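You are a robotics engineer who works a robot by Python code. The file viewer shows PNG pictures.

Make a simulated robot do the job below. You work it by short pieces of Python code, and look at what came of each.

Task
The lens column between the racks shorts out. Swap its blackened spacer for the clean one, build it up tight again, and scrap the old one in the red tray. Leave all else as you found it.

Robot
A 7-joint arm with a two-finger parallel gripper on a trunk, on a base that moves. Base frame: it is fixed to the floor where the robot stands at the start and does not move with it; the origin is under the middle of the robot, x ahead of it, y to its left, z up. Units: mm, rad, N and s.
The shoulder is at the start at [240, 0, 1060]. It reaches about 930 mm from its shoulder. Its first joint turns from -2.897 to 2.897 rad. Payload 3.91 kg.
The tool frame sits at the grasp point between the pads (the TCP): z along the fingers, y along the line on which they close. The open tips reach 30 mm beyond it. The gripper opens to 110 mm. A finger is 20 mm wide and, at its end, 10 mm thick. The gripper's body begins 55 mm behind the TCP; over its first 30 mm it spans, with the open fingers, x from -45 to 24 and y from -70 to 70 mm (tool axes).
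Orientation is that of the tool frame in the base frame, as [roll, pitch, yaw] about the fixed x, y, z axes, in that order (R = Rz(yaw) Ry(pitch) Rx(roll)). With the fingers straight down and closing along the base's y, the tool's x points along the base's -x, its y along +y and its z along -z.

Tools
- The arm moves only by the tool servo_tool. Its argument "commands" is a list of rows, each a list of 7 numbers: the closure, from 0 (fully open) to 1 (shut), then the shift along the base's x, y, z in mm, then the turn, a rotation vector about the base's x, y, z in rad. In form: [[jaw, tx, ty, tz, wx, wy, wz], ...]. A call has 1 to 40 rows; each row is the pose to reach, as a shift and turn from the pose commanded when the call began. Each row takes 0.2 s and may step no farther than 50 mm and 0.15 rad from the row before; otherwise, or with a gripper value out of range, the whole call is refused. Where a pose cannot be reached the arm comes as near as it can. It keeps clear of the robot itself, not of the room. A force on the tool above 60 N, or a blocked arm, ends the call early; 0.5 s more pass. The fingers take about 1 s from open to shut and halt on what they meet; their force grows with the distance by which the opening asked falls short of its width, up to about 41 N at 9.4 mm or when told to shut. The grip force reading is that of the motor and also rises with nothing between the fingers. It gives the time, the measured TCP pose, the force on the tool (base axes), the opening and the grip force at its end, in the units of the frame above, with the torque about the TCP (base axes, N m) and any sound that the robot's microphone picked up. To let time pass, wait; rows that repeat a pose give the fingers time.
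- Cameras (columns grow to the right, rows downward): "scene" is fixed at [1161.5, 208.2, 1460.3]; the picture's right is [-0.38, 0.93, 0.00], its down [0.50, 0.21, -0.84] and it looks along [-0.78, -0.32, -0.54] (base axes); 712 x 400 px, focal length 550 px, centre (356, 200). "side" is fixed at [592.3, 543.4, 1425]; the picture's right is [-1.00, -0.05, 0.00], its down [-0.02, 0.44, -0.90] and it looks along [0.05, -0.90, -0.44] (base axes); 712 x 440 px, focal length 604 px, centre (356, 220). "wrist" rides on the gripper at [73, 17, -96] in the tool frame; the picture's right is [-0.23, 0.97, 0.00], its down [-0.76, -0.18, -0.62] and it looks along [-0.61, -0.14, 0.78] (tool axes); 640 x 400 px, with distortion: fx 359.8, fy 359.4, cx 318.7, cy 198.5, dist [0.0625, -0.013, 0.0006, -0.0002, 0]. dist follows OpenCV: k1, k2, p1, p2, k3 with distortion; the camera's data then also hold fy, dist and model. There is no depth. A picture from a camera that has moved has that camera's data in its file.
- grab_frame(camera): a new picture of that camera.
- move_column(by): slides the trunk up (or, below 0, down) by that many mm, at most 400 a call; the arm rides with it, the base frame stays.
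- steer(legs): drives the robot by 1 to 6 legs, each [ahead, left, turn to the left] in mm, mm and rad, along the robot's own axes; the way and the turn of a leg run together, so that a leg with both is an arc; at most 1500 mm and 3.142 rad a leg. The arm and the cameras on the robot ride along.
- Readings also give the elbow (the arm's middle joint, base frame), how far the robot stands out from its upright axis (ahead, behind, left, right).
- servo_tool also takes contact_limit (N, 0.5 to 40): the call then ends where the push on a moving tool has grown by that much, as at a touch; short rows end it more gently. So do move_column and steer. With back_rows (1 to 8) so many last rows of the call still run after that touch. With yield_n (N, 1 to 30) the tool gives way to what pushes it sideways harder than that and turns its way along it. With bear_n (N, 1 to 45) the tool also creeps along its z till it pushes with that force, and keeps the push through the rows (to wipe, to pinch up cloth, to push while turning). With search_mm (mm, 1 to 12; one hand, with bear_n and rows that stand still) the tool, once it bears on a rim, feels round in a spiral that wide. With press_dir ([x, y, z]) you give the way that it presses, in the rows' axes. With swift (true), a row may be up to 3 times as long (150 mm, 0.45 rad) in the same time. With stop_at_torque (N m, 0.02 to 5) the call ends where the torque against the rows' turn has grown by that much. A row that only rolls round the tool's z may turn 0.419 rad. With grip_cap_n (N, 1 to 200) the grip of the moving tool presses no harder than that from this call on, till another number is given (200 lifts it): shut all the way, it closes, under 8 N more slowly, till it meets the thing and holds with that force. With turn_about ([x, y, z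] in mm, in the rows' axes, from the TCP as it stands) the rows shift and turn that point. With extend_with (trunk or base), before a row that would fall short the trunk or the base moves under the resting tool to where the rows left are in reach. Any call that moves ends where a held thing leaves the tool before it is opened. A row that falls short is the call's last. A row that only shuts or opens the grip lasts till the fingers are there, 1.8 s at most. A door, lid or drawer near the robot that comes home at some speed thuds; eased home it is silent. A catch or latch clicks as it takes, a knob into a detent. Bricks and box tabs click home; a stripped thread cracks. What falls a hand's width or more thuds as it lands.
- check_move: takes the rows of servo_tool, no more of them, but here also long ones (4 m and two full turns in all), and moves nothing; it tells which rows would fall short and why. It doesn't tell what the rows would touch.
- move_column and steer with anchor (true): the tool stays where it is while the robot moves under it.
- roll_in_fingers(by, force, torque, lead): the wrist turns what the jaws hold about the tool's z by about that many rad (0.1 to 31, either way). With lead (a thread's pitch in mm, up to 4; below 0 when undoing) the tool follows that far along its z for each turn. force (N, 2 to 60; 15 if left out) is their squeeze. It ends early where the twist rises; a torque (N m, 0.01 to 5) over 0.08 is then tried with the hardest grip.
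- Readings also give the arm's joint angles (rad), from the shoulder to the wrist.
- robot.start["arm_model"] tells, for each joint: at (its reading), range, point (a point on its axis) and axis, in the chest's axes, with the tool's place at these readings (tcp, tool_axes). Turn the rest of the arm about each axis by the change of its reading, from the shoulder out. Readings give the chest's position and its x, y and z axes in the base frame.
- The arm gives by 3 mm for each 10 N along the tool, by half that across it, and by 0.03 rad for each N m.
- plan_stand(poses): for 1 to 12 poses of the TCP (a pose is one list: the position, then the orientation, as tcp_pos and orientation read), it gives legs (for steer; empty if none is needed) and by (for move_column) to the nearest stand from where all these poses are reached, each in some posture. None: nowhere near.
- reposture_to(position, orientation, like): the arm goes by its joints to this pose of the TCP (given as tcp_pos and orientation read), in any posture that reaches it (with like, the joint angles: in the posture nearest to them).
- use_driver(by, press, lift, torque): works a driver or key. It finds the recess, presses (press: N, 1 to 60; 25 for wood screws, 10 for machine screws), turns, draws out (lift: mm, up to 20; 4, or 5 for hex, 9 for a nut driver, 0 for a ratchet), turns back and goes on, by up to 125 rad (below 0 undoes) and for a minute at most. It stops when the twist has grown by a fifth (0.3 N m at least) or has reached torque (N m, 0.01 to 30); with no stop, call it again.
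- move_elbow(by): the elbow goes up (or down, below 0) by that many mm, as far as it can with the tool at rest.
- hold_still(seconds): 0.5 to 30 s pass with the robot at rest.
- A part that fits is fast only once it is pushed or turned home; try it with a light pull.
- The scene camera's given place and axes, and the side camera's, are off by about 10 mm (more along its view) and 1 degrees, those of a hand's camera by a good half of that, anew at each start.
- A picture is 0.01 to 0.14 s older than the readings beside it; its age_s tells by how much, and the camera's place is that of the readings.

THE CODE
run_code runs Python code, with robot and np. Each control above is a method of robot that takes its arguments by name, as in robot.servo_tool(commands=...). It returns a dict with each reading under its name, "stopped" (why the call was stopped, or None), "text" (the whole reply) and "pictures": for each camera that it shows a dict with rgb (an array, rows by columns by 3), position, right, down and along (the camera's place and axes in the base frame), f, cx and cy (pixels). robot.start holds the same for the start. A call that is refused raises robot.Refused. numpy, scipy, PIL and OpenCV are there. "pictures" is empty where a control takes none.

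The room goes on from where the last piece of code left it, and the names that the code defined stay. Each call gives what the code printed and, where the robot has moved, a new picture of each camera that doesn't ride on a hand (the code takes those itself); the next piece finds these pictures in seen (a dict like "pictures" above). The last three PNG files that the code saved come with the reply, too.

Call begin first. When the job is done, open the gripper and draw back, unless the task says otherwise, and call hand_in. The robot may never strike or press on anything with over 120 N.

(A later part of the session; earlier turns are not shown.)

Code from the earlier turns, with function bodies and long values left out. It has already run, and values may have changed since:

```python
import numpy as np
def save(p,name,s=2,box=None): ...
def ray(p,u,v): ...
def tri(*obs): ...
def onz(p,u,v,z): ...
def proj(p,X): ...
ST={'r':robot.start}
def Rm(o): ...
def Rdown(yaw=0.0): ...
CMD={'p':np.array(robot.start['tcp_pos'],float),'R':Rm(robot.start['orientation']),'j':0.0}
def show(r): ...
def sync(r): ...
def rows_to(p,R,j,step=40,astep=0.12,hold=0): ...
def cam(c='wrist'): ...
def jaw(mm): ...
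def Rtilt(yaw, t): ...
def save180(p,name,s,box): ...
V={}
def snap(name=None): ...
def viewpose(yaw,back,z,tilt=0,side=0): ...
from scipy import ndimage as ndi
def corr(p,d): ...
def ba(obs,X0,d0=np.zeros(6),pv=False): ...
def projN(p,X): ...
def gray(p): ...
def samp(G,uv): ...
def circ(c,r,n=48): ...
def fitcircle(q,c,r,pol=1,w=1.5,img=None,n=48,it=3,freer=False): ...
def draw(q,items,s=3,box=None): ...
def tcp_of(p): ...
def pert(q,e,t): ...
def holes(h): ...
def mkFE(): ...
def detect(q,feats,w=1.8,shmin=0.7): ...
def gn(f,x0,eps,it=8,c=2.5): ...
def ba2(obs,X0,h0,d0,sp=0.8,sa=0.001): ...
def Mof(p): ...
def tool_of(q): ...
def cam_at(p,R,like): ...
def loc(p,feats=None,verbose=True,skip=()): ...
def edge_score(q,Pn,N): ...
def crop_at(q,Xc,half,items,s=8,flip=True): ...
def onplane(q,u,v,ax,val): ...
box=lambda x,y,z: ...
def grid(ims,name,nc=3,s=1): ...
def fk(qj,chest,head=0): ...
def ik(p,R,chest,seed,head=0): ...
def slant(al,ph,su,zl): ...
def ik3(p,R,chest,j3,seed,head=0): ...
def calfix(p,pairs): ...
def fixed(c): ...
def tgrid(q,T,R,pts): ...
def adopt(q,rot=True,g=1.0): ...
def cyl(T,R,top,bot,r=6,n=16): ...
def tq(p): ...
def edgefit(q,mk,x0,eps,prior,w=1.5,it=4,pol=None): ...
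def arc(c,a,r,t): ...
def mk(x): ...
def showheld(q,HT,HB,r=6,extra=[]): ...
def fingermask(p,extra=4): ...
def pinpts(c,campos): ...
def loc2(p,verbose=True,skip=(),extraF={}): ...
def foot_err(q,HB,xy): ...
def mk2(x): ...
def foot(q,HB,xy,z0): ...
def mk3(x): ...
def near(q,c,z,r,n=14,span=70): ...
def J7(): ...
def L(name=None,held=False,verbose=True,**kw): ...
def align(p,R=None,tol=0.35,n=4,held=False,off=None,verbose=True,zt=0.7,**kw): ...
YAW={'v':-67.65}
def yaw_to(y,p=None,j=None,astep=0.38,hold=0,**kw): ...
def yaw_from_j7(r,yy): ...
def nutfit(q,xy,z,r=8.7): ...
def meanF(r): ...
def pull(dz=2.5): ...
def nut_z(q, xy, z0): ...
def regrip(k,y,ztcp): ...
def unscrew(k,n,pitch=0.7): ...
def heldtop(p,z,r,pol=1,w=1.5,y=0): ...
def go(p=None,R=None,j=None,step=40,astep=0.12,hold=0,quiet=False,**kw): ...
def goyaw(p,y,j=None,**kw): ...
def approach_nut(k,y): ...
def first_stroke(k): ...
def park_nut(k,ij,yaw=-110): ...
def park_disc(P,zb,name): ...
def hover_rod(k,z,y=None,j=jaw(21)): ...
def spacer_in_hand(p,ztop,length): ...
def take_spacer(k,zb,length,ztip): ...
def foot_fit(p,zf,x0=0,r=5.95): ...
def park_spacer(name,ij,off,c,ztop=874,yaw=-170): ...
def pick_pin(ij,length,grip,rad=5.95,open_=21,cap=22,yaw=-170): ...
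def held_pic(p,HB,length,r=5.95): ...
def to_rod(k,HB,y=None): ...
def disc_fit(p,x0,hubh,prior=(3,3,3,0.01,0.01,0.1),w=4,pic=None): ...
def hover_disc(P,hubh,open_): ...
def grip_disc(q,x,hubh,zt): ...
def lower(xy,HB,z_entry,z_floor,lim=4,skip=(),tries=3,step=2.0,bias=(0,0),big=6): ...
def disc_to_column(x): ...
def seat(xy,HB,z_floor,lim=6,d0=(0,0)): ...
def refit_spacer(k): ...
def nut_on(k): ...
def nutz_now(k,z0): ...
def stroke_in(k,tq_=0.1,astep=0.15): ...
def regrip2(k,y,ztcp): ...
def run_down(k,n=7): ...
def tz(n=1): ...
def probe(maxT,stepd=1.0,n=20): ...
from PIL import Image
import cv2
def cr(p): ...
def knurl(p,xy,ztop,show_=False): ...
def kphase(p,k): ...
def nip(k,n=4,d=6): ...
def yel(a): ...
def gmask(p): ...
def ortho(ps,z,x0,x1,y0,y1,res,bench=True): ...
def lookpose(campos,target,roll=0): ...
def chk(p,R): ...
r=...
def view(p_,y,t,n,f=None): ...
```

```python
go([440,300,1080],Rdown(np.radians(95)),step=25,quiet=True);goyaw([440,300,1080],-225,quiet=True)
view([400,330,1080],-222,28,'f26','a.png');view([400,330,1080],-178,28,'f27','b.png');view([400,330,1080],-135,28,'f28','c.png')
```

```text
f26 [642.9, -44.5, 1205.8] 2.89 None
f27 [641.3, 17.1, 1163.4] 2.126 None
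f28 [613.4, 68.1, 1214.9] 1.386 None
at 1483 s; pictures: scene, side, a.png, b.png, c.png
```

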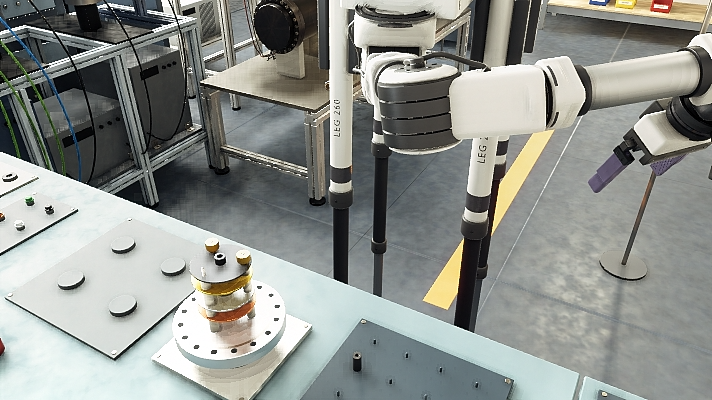

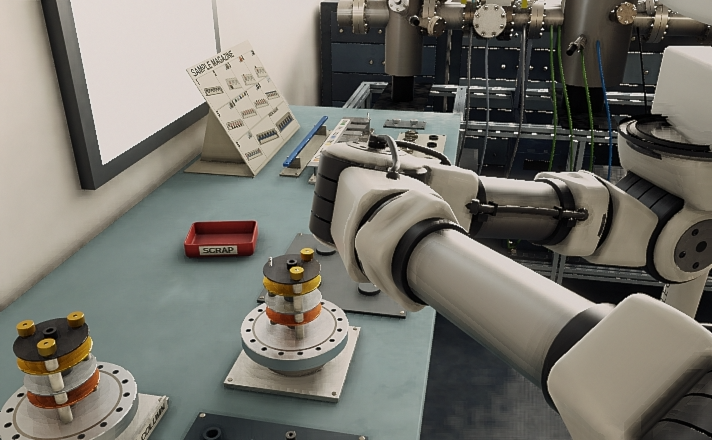

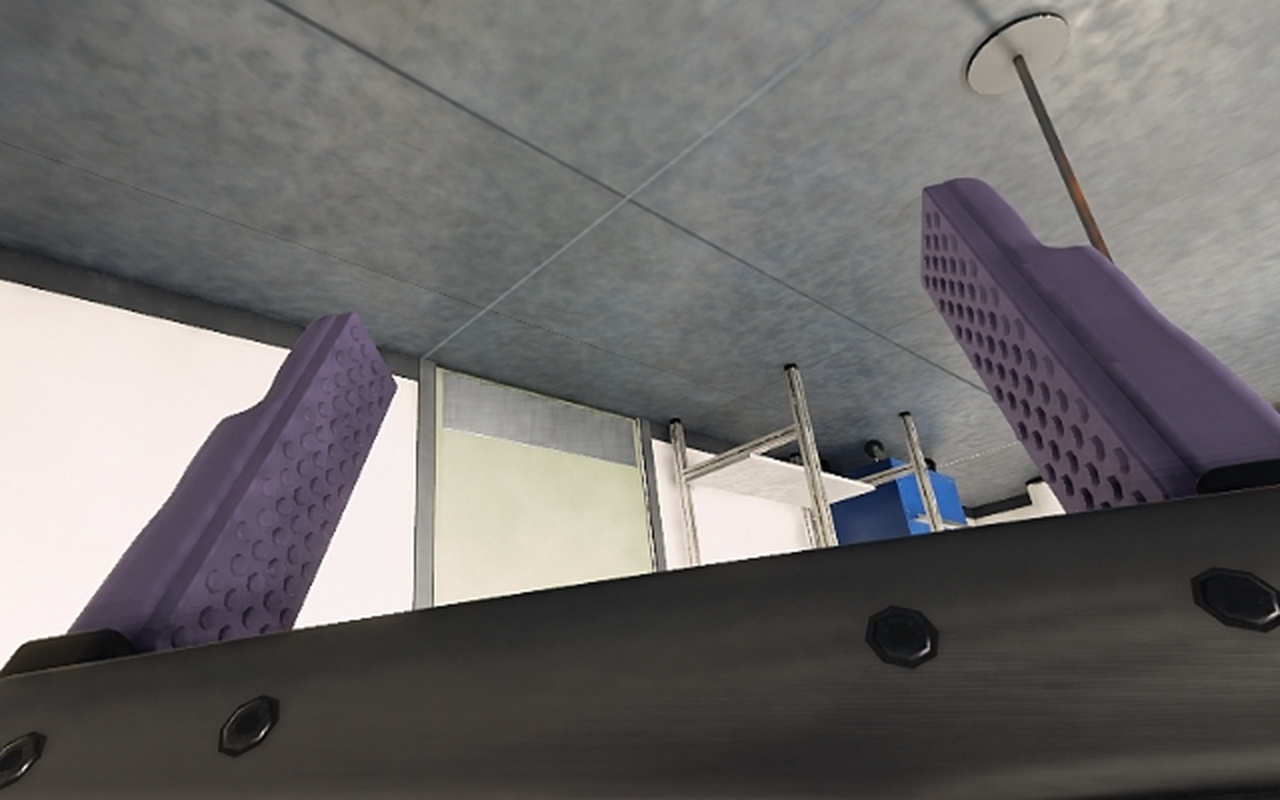

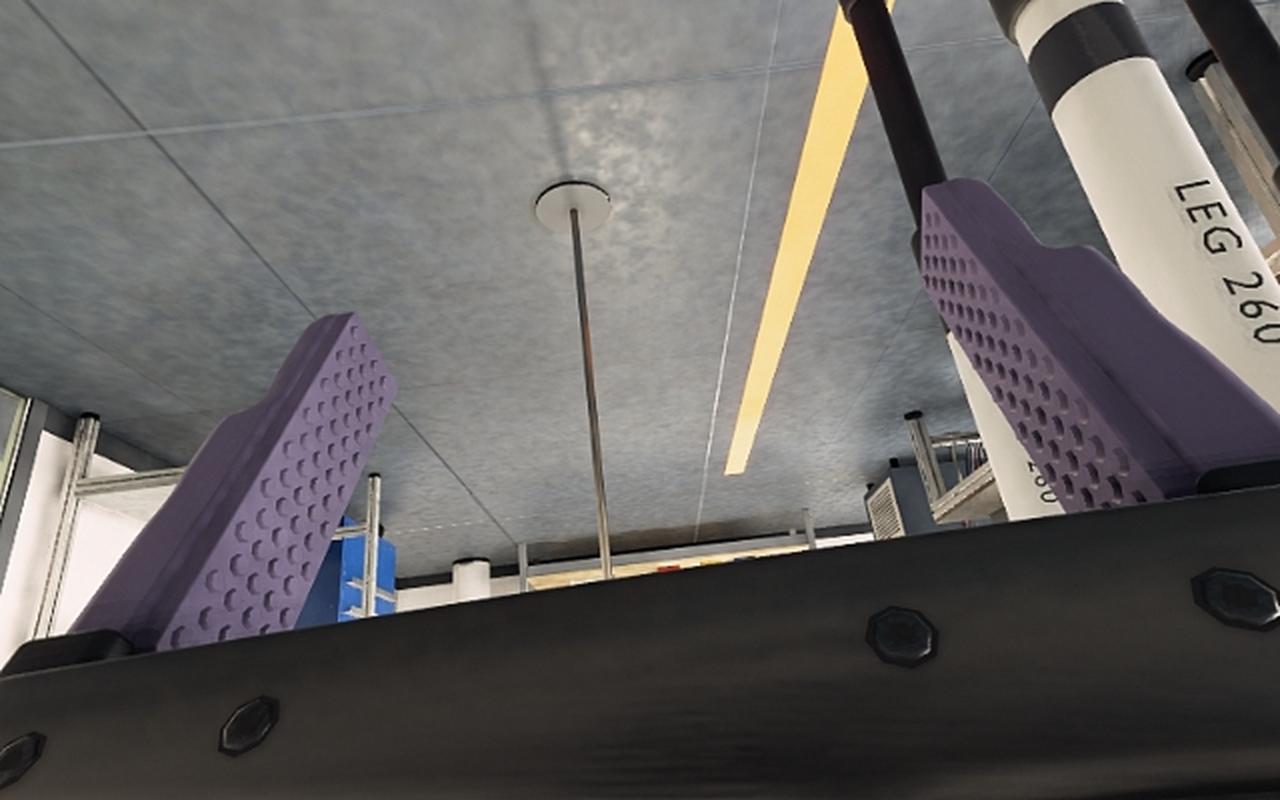

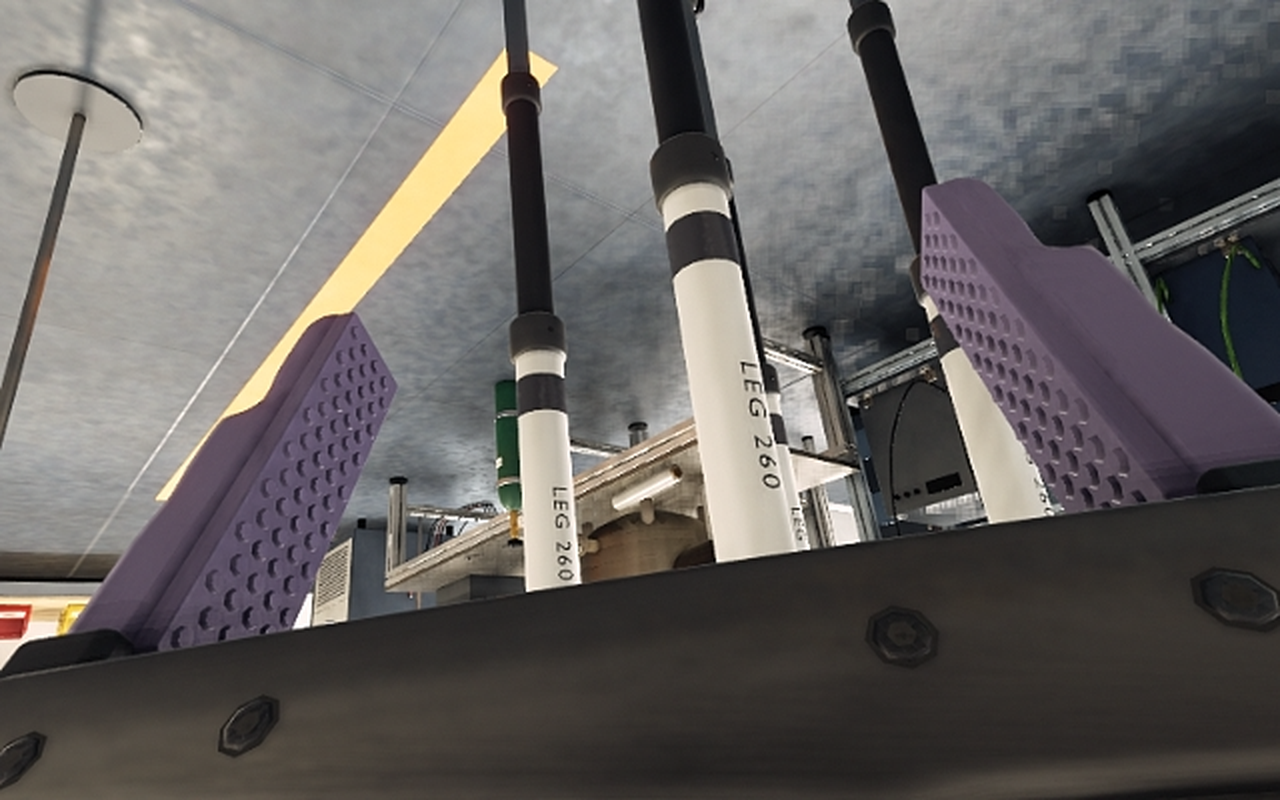

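```python
go([440,280,1130],Rdown(np.radians(-135)),step=25,quiet=True);goyaw([700,150,1160],-165,quiet=True)
print(tri if False else '',onz(V['f6'],433,189,975),onz(V['f4'],213,238,975))
view([985,360,1130],-165,-28,'f29','a.png');view([1030,330,1130],-130,-28,'f30','b.png');view([760,380,1100],-165,-28,'f31','c.png')
```

```text
[993.4 346.6 975. ] [1002.1  327.4  975. ]
would fall short: row 9 (row 9: the arm is stretched; short by 31.0 mm and 0.035 rad; no clear posture reaches the last pose from here; it does with the base 100.0 mm ahead and 0.0 to the left; it does with the tool turned by [0.419, -0.279, 0.175] rad about the base axes; with extend_with the robot looks for a place from which the rows are in reach)
would fall short: row 9, 10 (row 9: the arm is stretched; short by 27.0 mm and 0.052 rad; no clear posture reaches the last pose from here; it does with the base 200.0 mm ahead and 0.0 to the left; with extend_with the robot looks for a place from which the rows are in reach)
f31 [620.9, -2.1, 1255.2] 1.302 None
at 1489 s; pictures: scene, side, c.png
```

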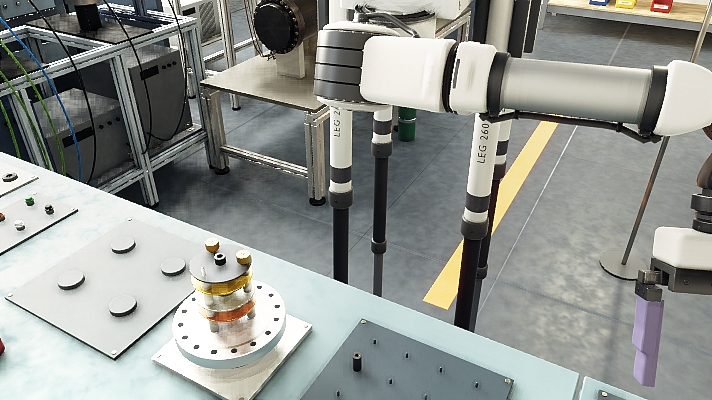

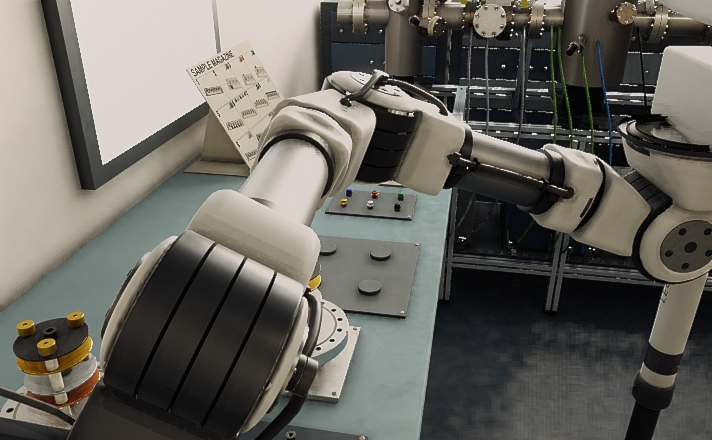

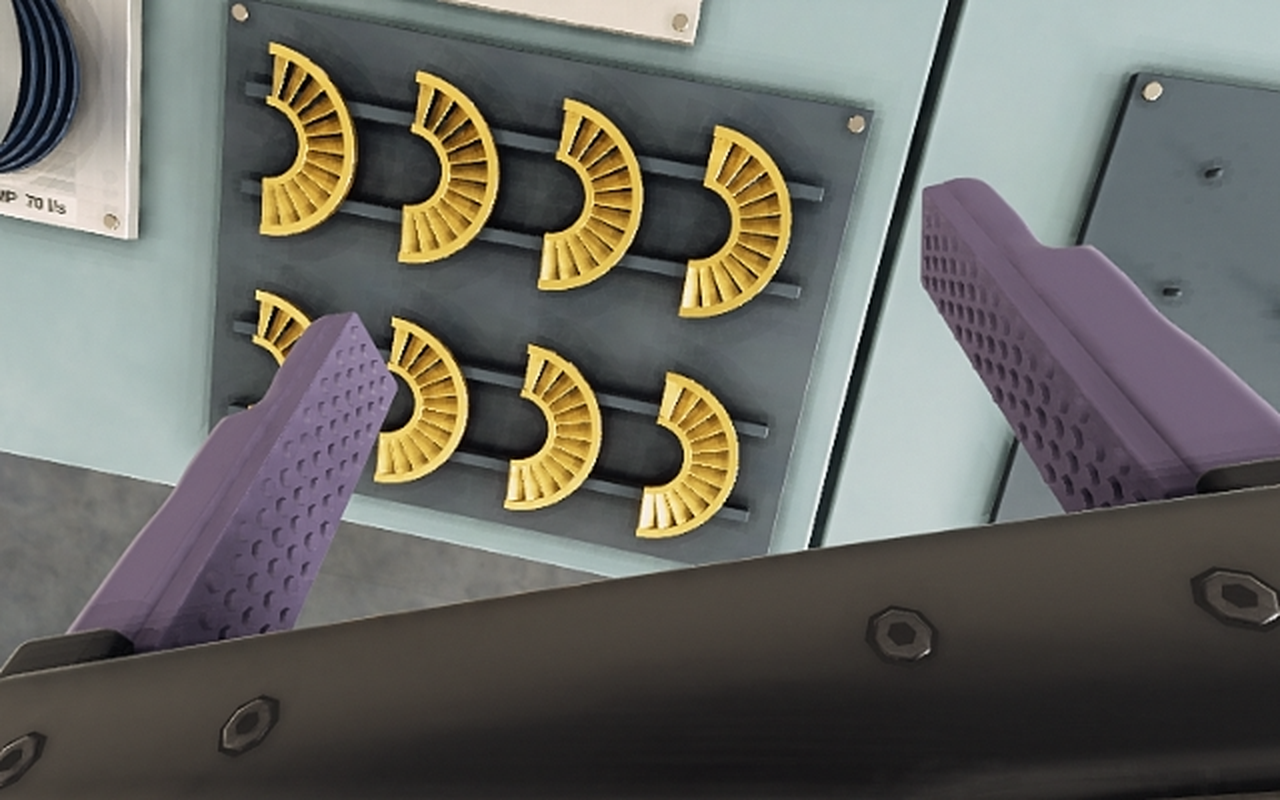

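```python
ok=None
for p_,t in(([985,340,1080],-40),([975,330,1080],-45),([960,320,1080],-45),([940,310,1090],-45)):
    ok=view(p_,-160,t,'f29','a.png')
    if ok is not None: break
view([1020,150,1130],-175,-45,'f30','b.png')
```

```text
f29 [633.1, 13.8, 1201.5] 0.731 None
f30 [629.7, -129.1, 1238.9] 0.951 None
at 1494 s; pictures: scene, side, a.png, b.png
```

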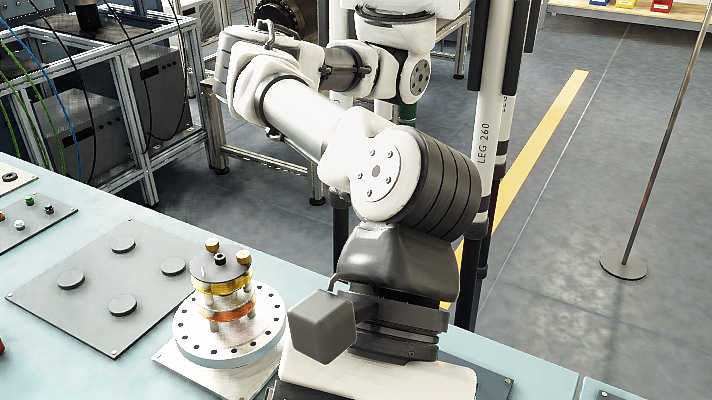

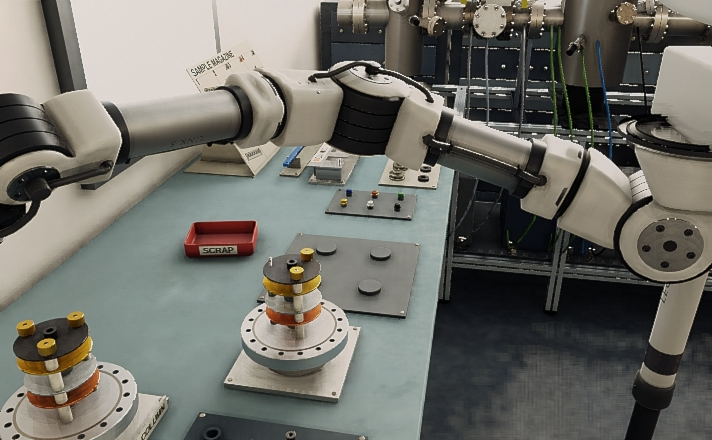

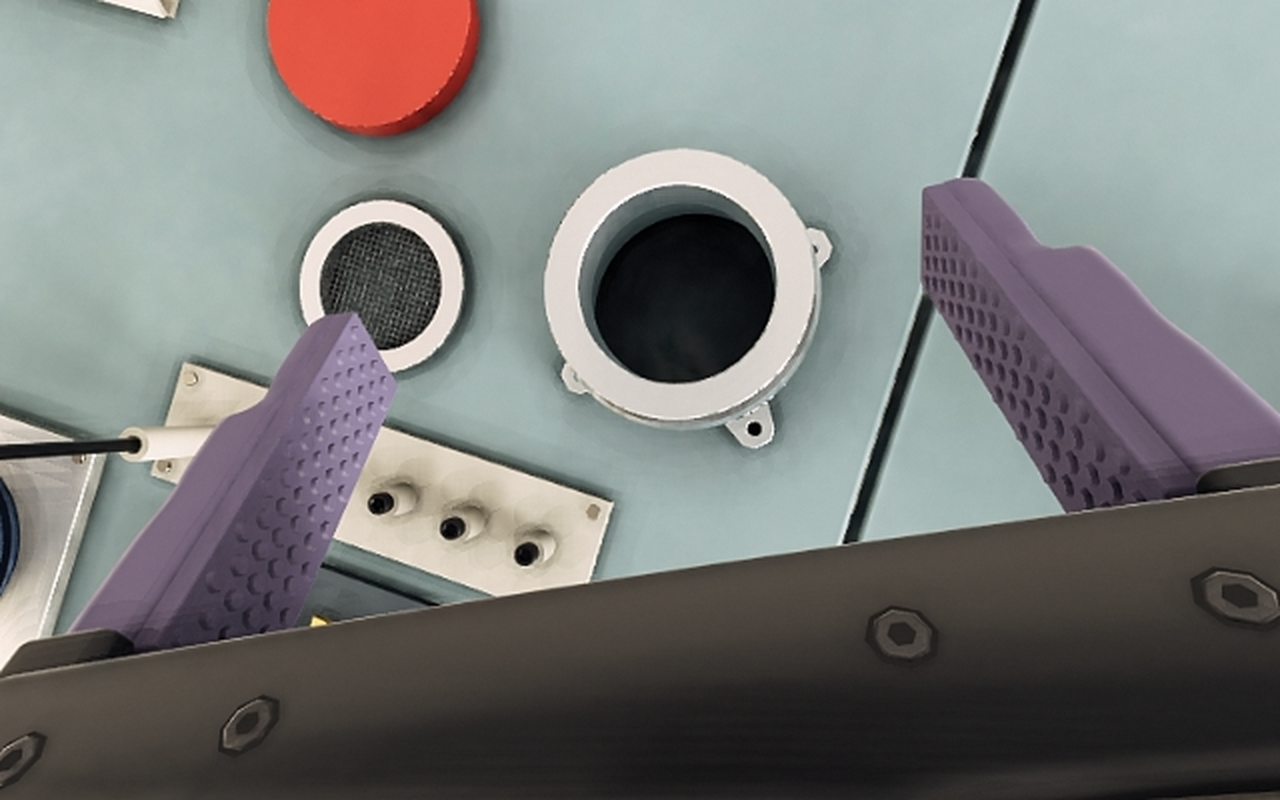

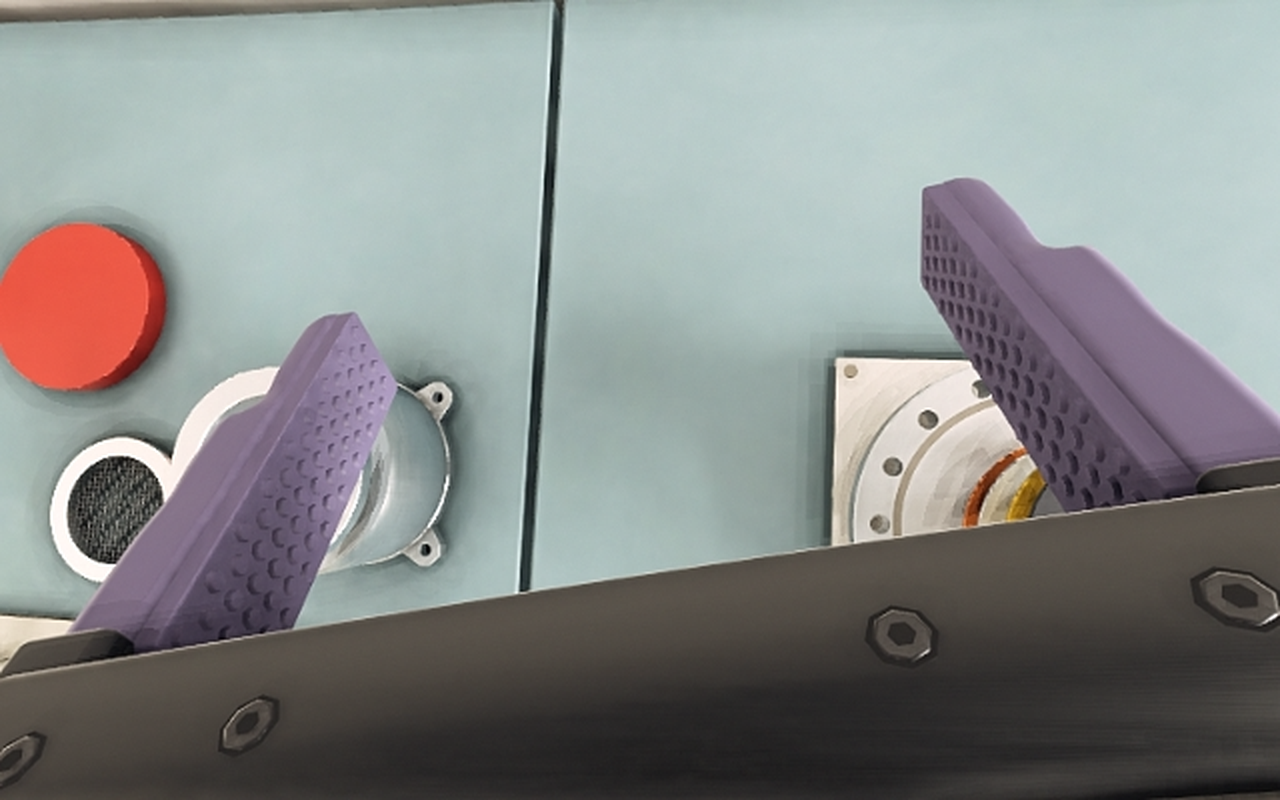

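```python
view([1060,100,1130],-175,-62,'f32','a.png')
ims=[]
for n in ['f9','f10','f11','f12','f13','f21','f22','f23','f24','f25','f26','f27','f28']:
    p=V[n];y=cv2.GaussianBlur(yel(p['rgb']),(0,0),0.8);y=y-ndi.median_filter(y,15)
    y[~gmask(p)]=0
    ims.append(cv2.putText((y[:340]*1500).clip(0,255).astype(np.uint8),n,(500,330),0,0.8,255,2))
while len(ims)%3: ims.append(ims[0]*0)
Image.fromarray(np.vstack([np.hstack([a[:,5:-5] for a in ims[i:i+3]]) for i in range(0,len(ims),3)])).save('b.png')
```

```text
f32 [624.2, -171.3, 1224.2] 1.166 None
at 1495 s; pictures: scene, side, a.png, b.png
```

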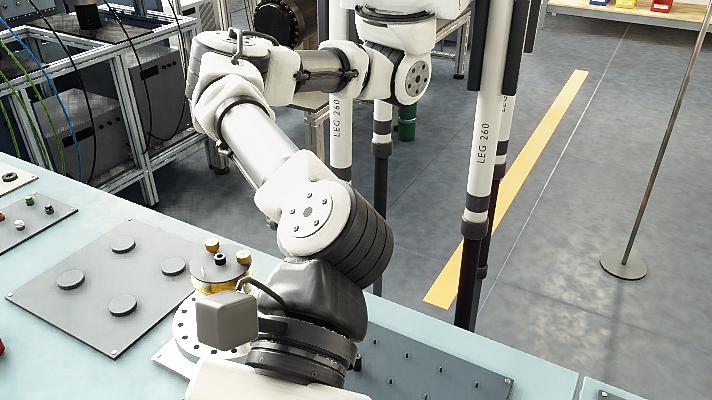

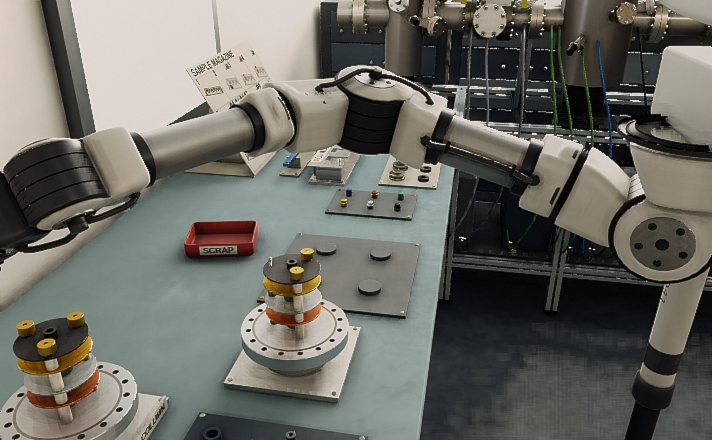

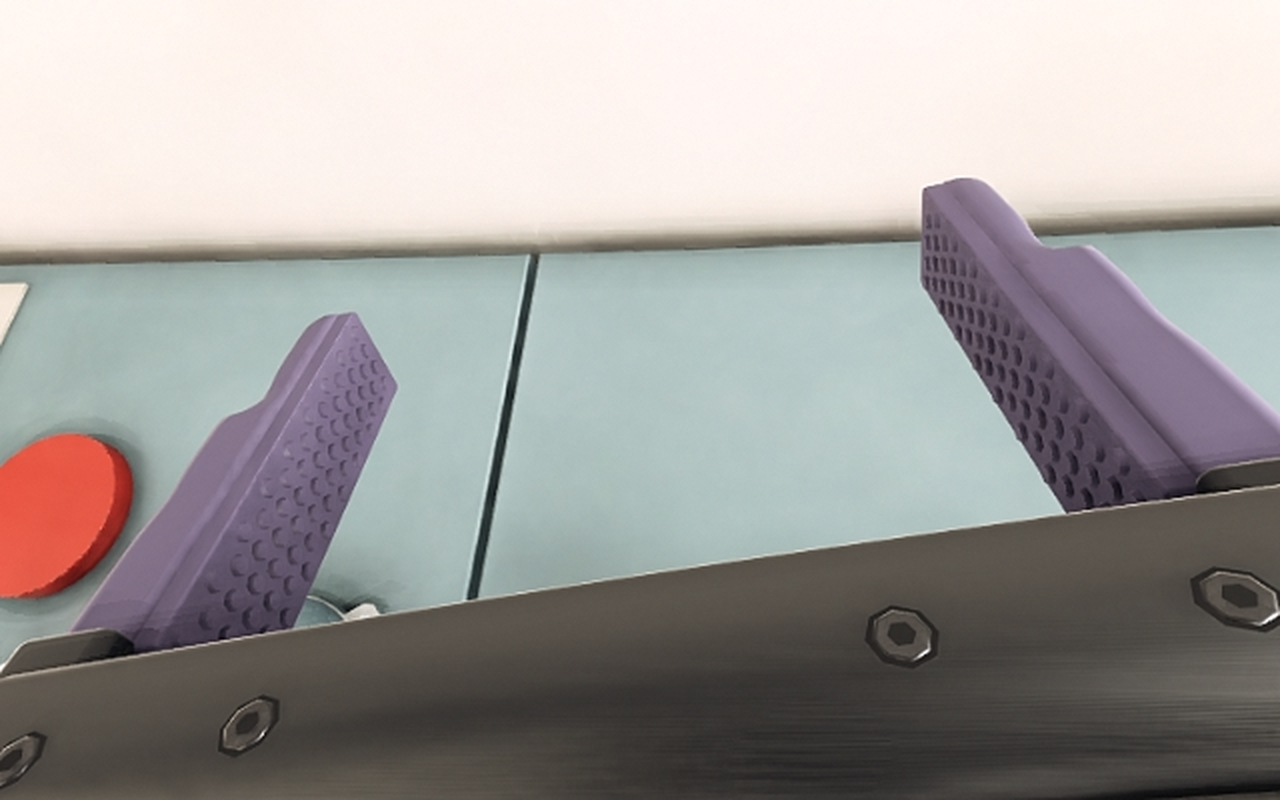

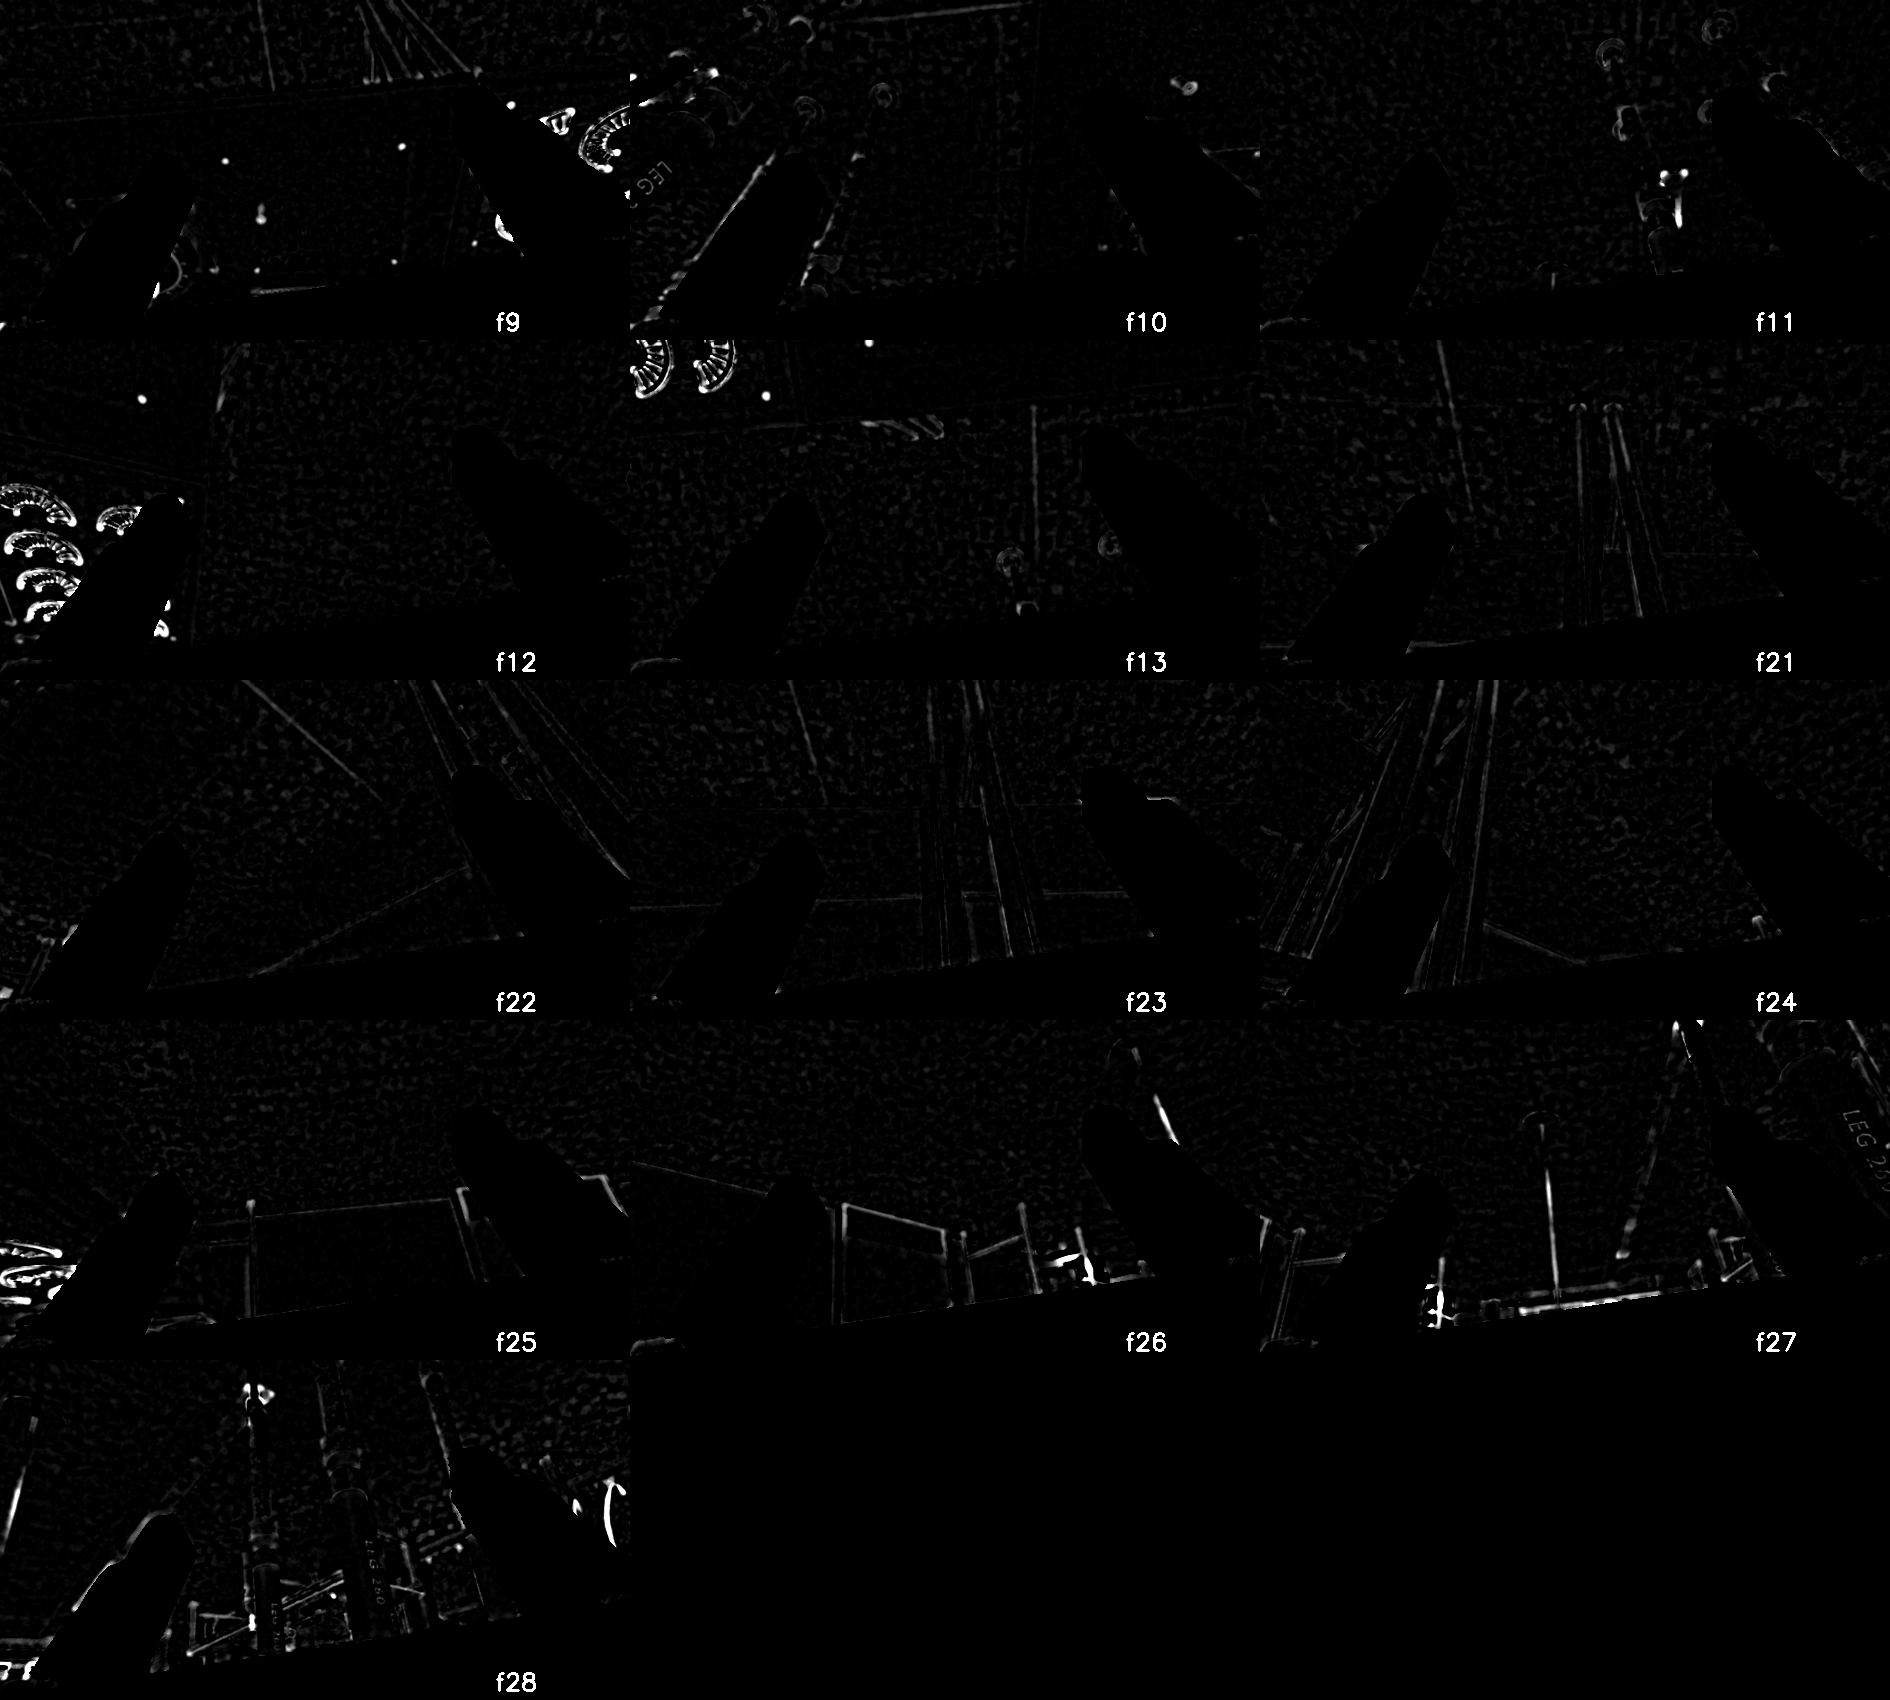

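```python
go([900,80,1180],Rtilt(np.radians(-175),np.radians(-25)),step=30,quiet=True);go([760,50,1180],Rdown(np.radians(-175)),quiet=True);YAW['v']=-175
r=goyaw([700,0,1180],7,quiet=True);print(r['elbow'],r['joint angles']);HOMEJ=r['joint angles']
r=robot.steer(legs=[[-380,0,0]]);ST['r']=r;sync(r);print(r['text'])
R=Rtilt(np.radians(-5),np.radians(36))
view([400,-100,1000],-5,40,'f33','a.png')
```

```text
[536.8, -296.8, 1259.4] [0.84, 1.901, -1.121, 1.857, -1.103, 1.88, -2.098]
clock: 1505.1
tcp_pos: [318.7, 1.0, 1180.6]
orientation: [3.141, -0.003, -3.024]
contact_force: [-0.8, 0.1, -0.5]
ft_torque: [-0.02, 0.02, 0.0]
opening: 107.8
gripper_force: 0.0
joint angles: [0.84, 1.902, -1.121, 1.857, -1.103, 1.88, -2.096]
elbow: [155.1, -295.3, 1261.6]
trunk travel left (down, up): [-644.0, 38.0]
robot x, y, heading: [-330.3, -68.0, -0.006]
stands out: [697.0, 340.0, 340.0, 340.0]
chest position: [-190.8, -66.2, 1130.2]
chest axes: [[1.0, -0.0071, 0.0002], [0.0071, 1.0, 0.0], [-0.0002, 0.0, 1.0]]
f33 [70.4, -389.8, 1142.4] -1.899 None
at 1507 s; pictures: scene, side, a.png
```

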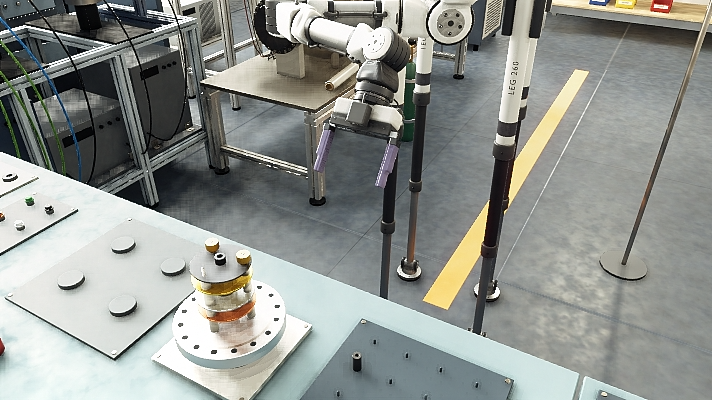

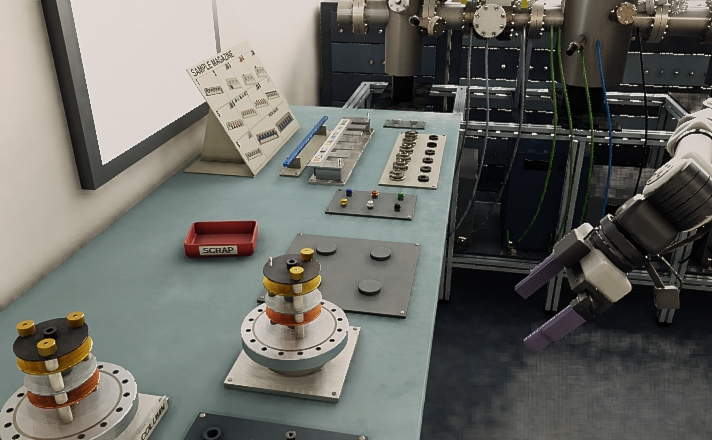

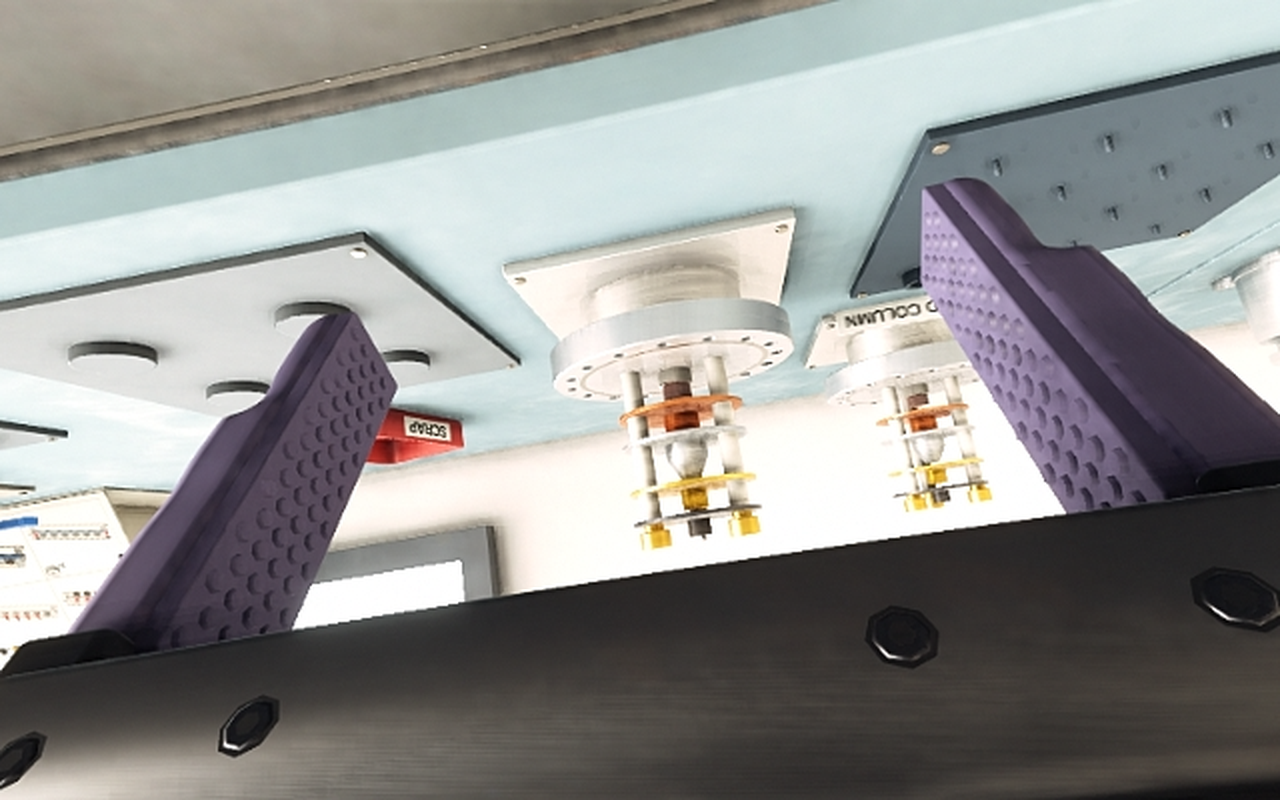

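```python
go([380,0,1000],Rtilt(np.radians(7),np.radians(38)),quiet=True);YAW['v']=7
r=robot.move_column(by=-400);r=robot.move_column(by=-200);ST['r']=r;sync(r);print(r['text'])
view([400,0,280],7,42,'f34','a.png');view([400,0,280],-30,42,'f35','b.png');view([400,0,280],42,42,'f36','c.png')
```

```text
clock: 1515.4
tcp_pos: [377.8, -0.3, 446.3]
orientation: [-3.138, 0.661, -3.019]
contact_force: [0.2, -0.2, 0.2]
ft_torque: [-0.01, 0.0, -0.01]
opening: 107.8
gripper_force: 0.0
joint angles: [1.007, 1.611, -1.482, 2.328, -2.103, 1.379, -1.894]
elbow: [130.0, -354.4, 593.6]
out of reach, approached as far as the arm can: row 1 (row 1: the arm would meet the robot's body; short by 46.0 mm and 0.0 rad)
trunk travel left (down, up): [-91.0, 592.0]
robot x, y, heading: [-330.7, -68.0, -0.006]
stands out: [742.0, 340.0, 340.0, 348.0]
chest position: [-191.4, -67.5, 575.1]
chest axes: [[1.0, -0.0071, -0.0002], [0.0071, 1.0, 0.0], [0.0002, 0.0, 1.0]]
f34 [126.1, -345.6, 507.8] -1.754 None
f35 [199.3, -272.4, 513.7] -1.134 None
f36 [136.9, -339.4, 641.9] -2.114 None
at 1522 s; pictures: scene, side, a.png, b.png, c.png
```

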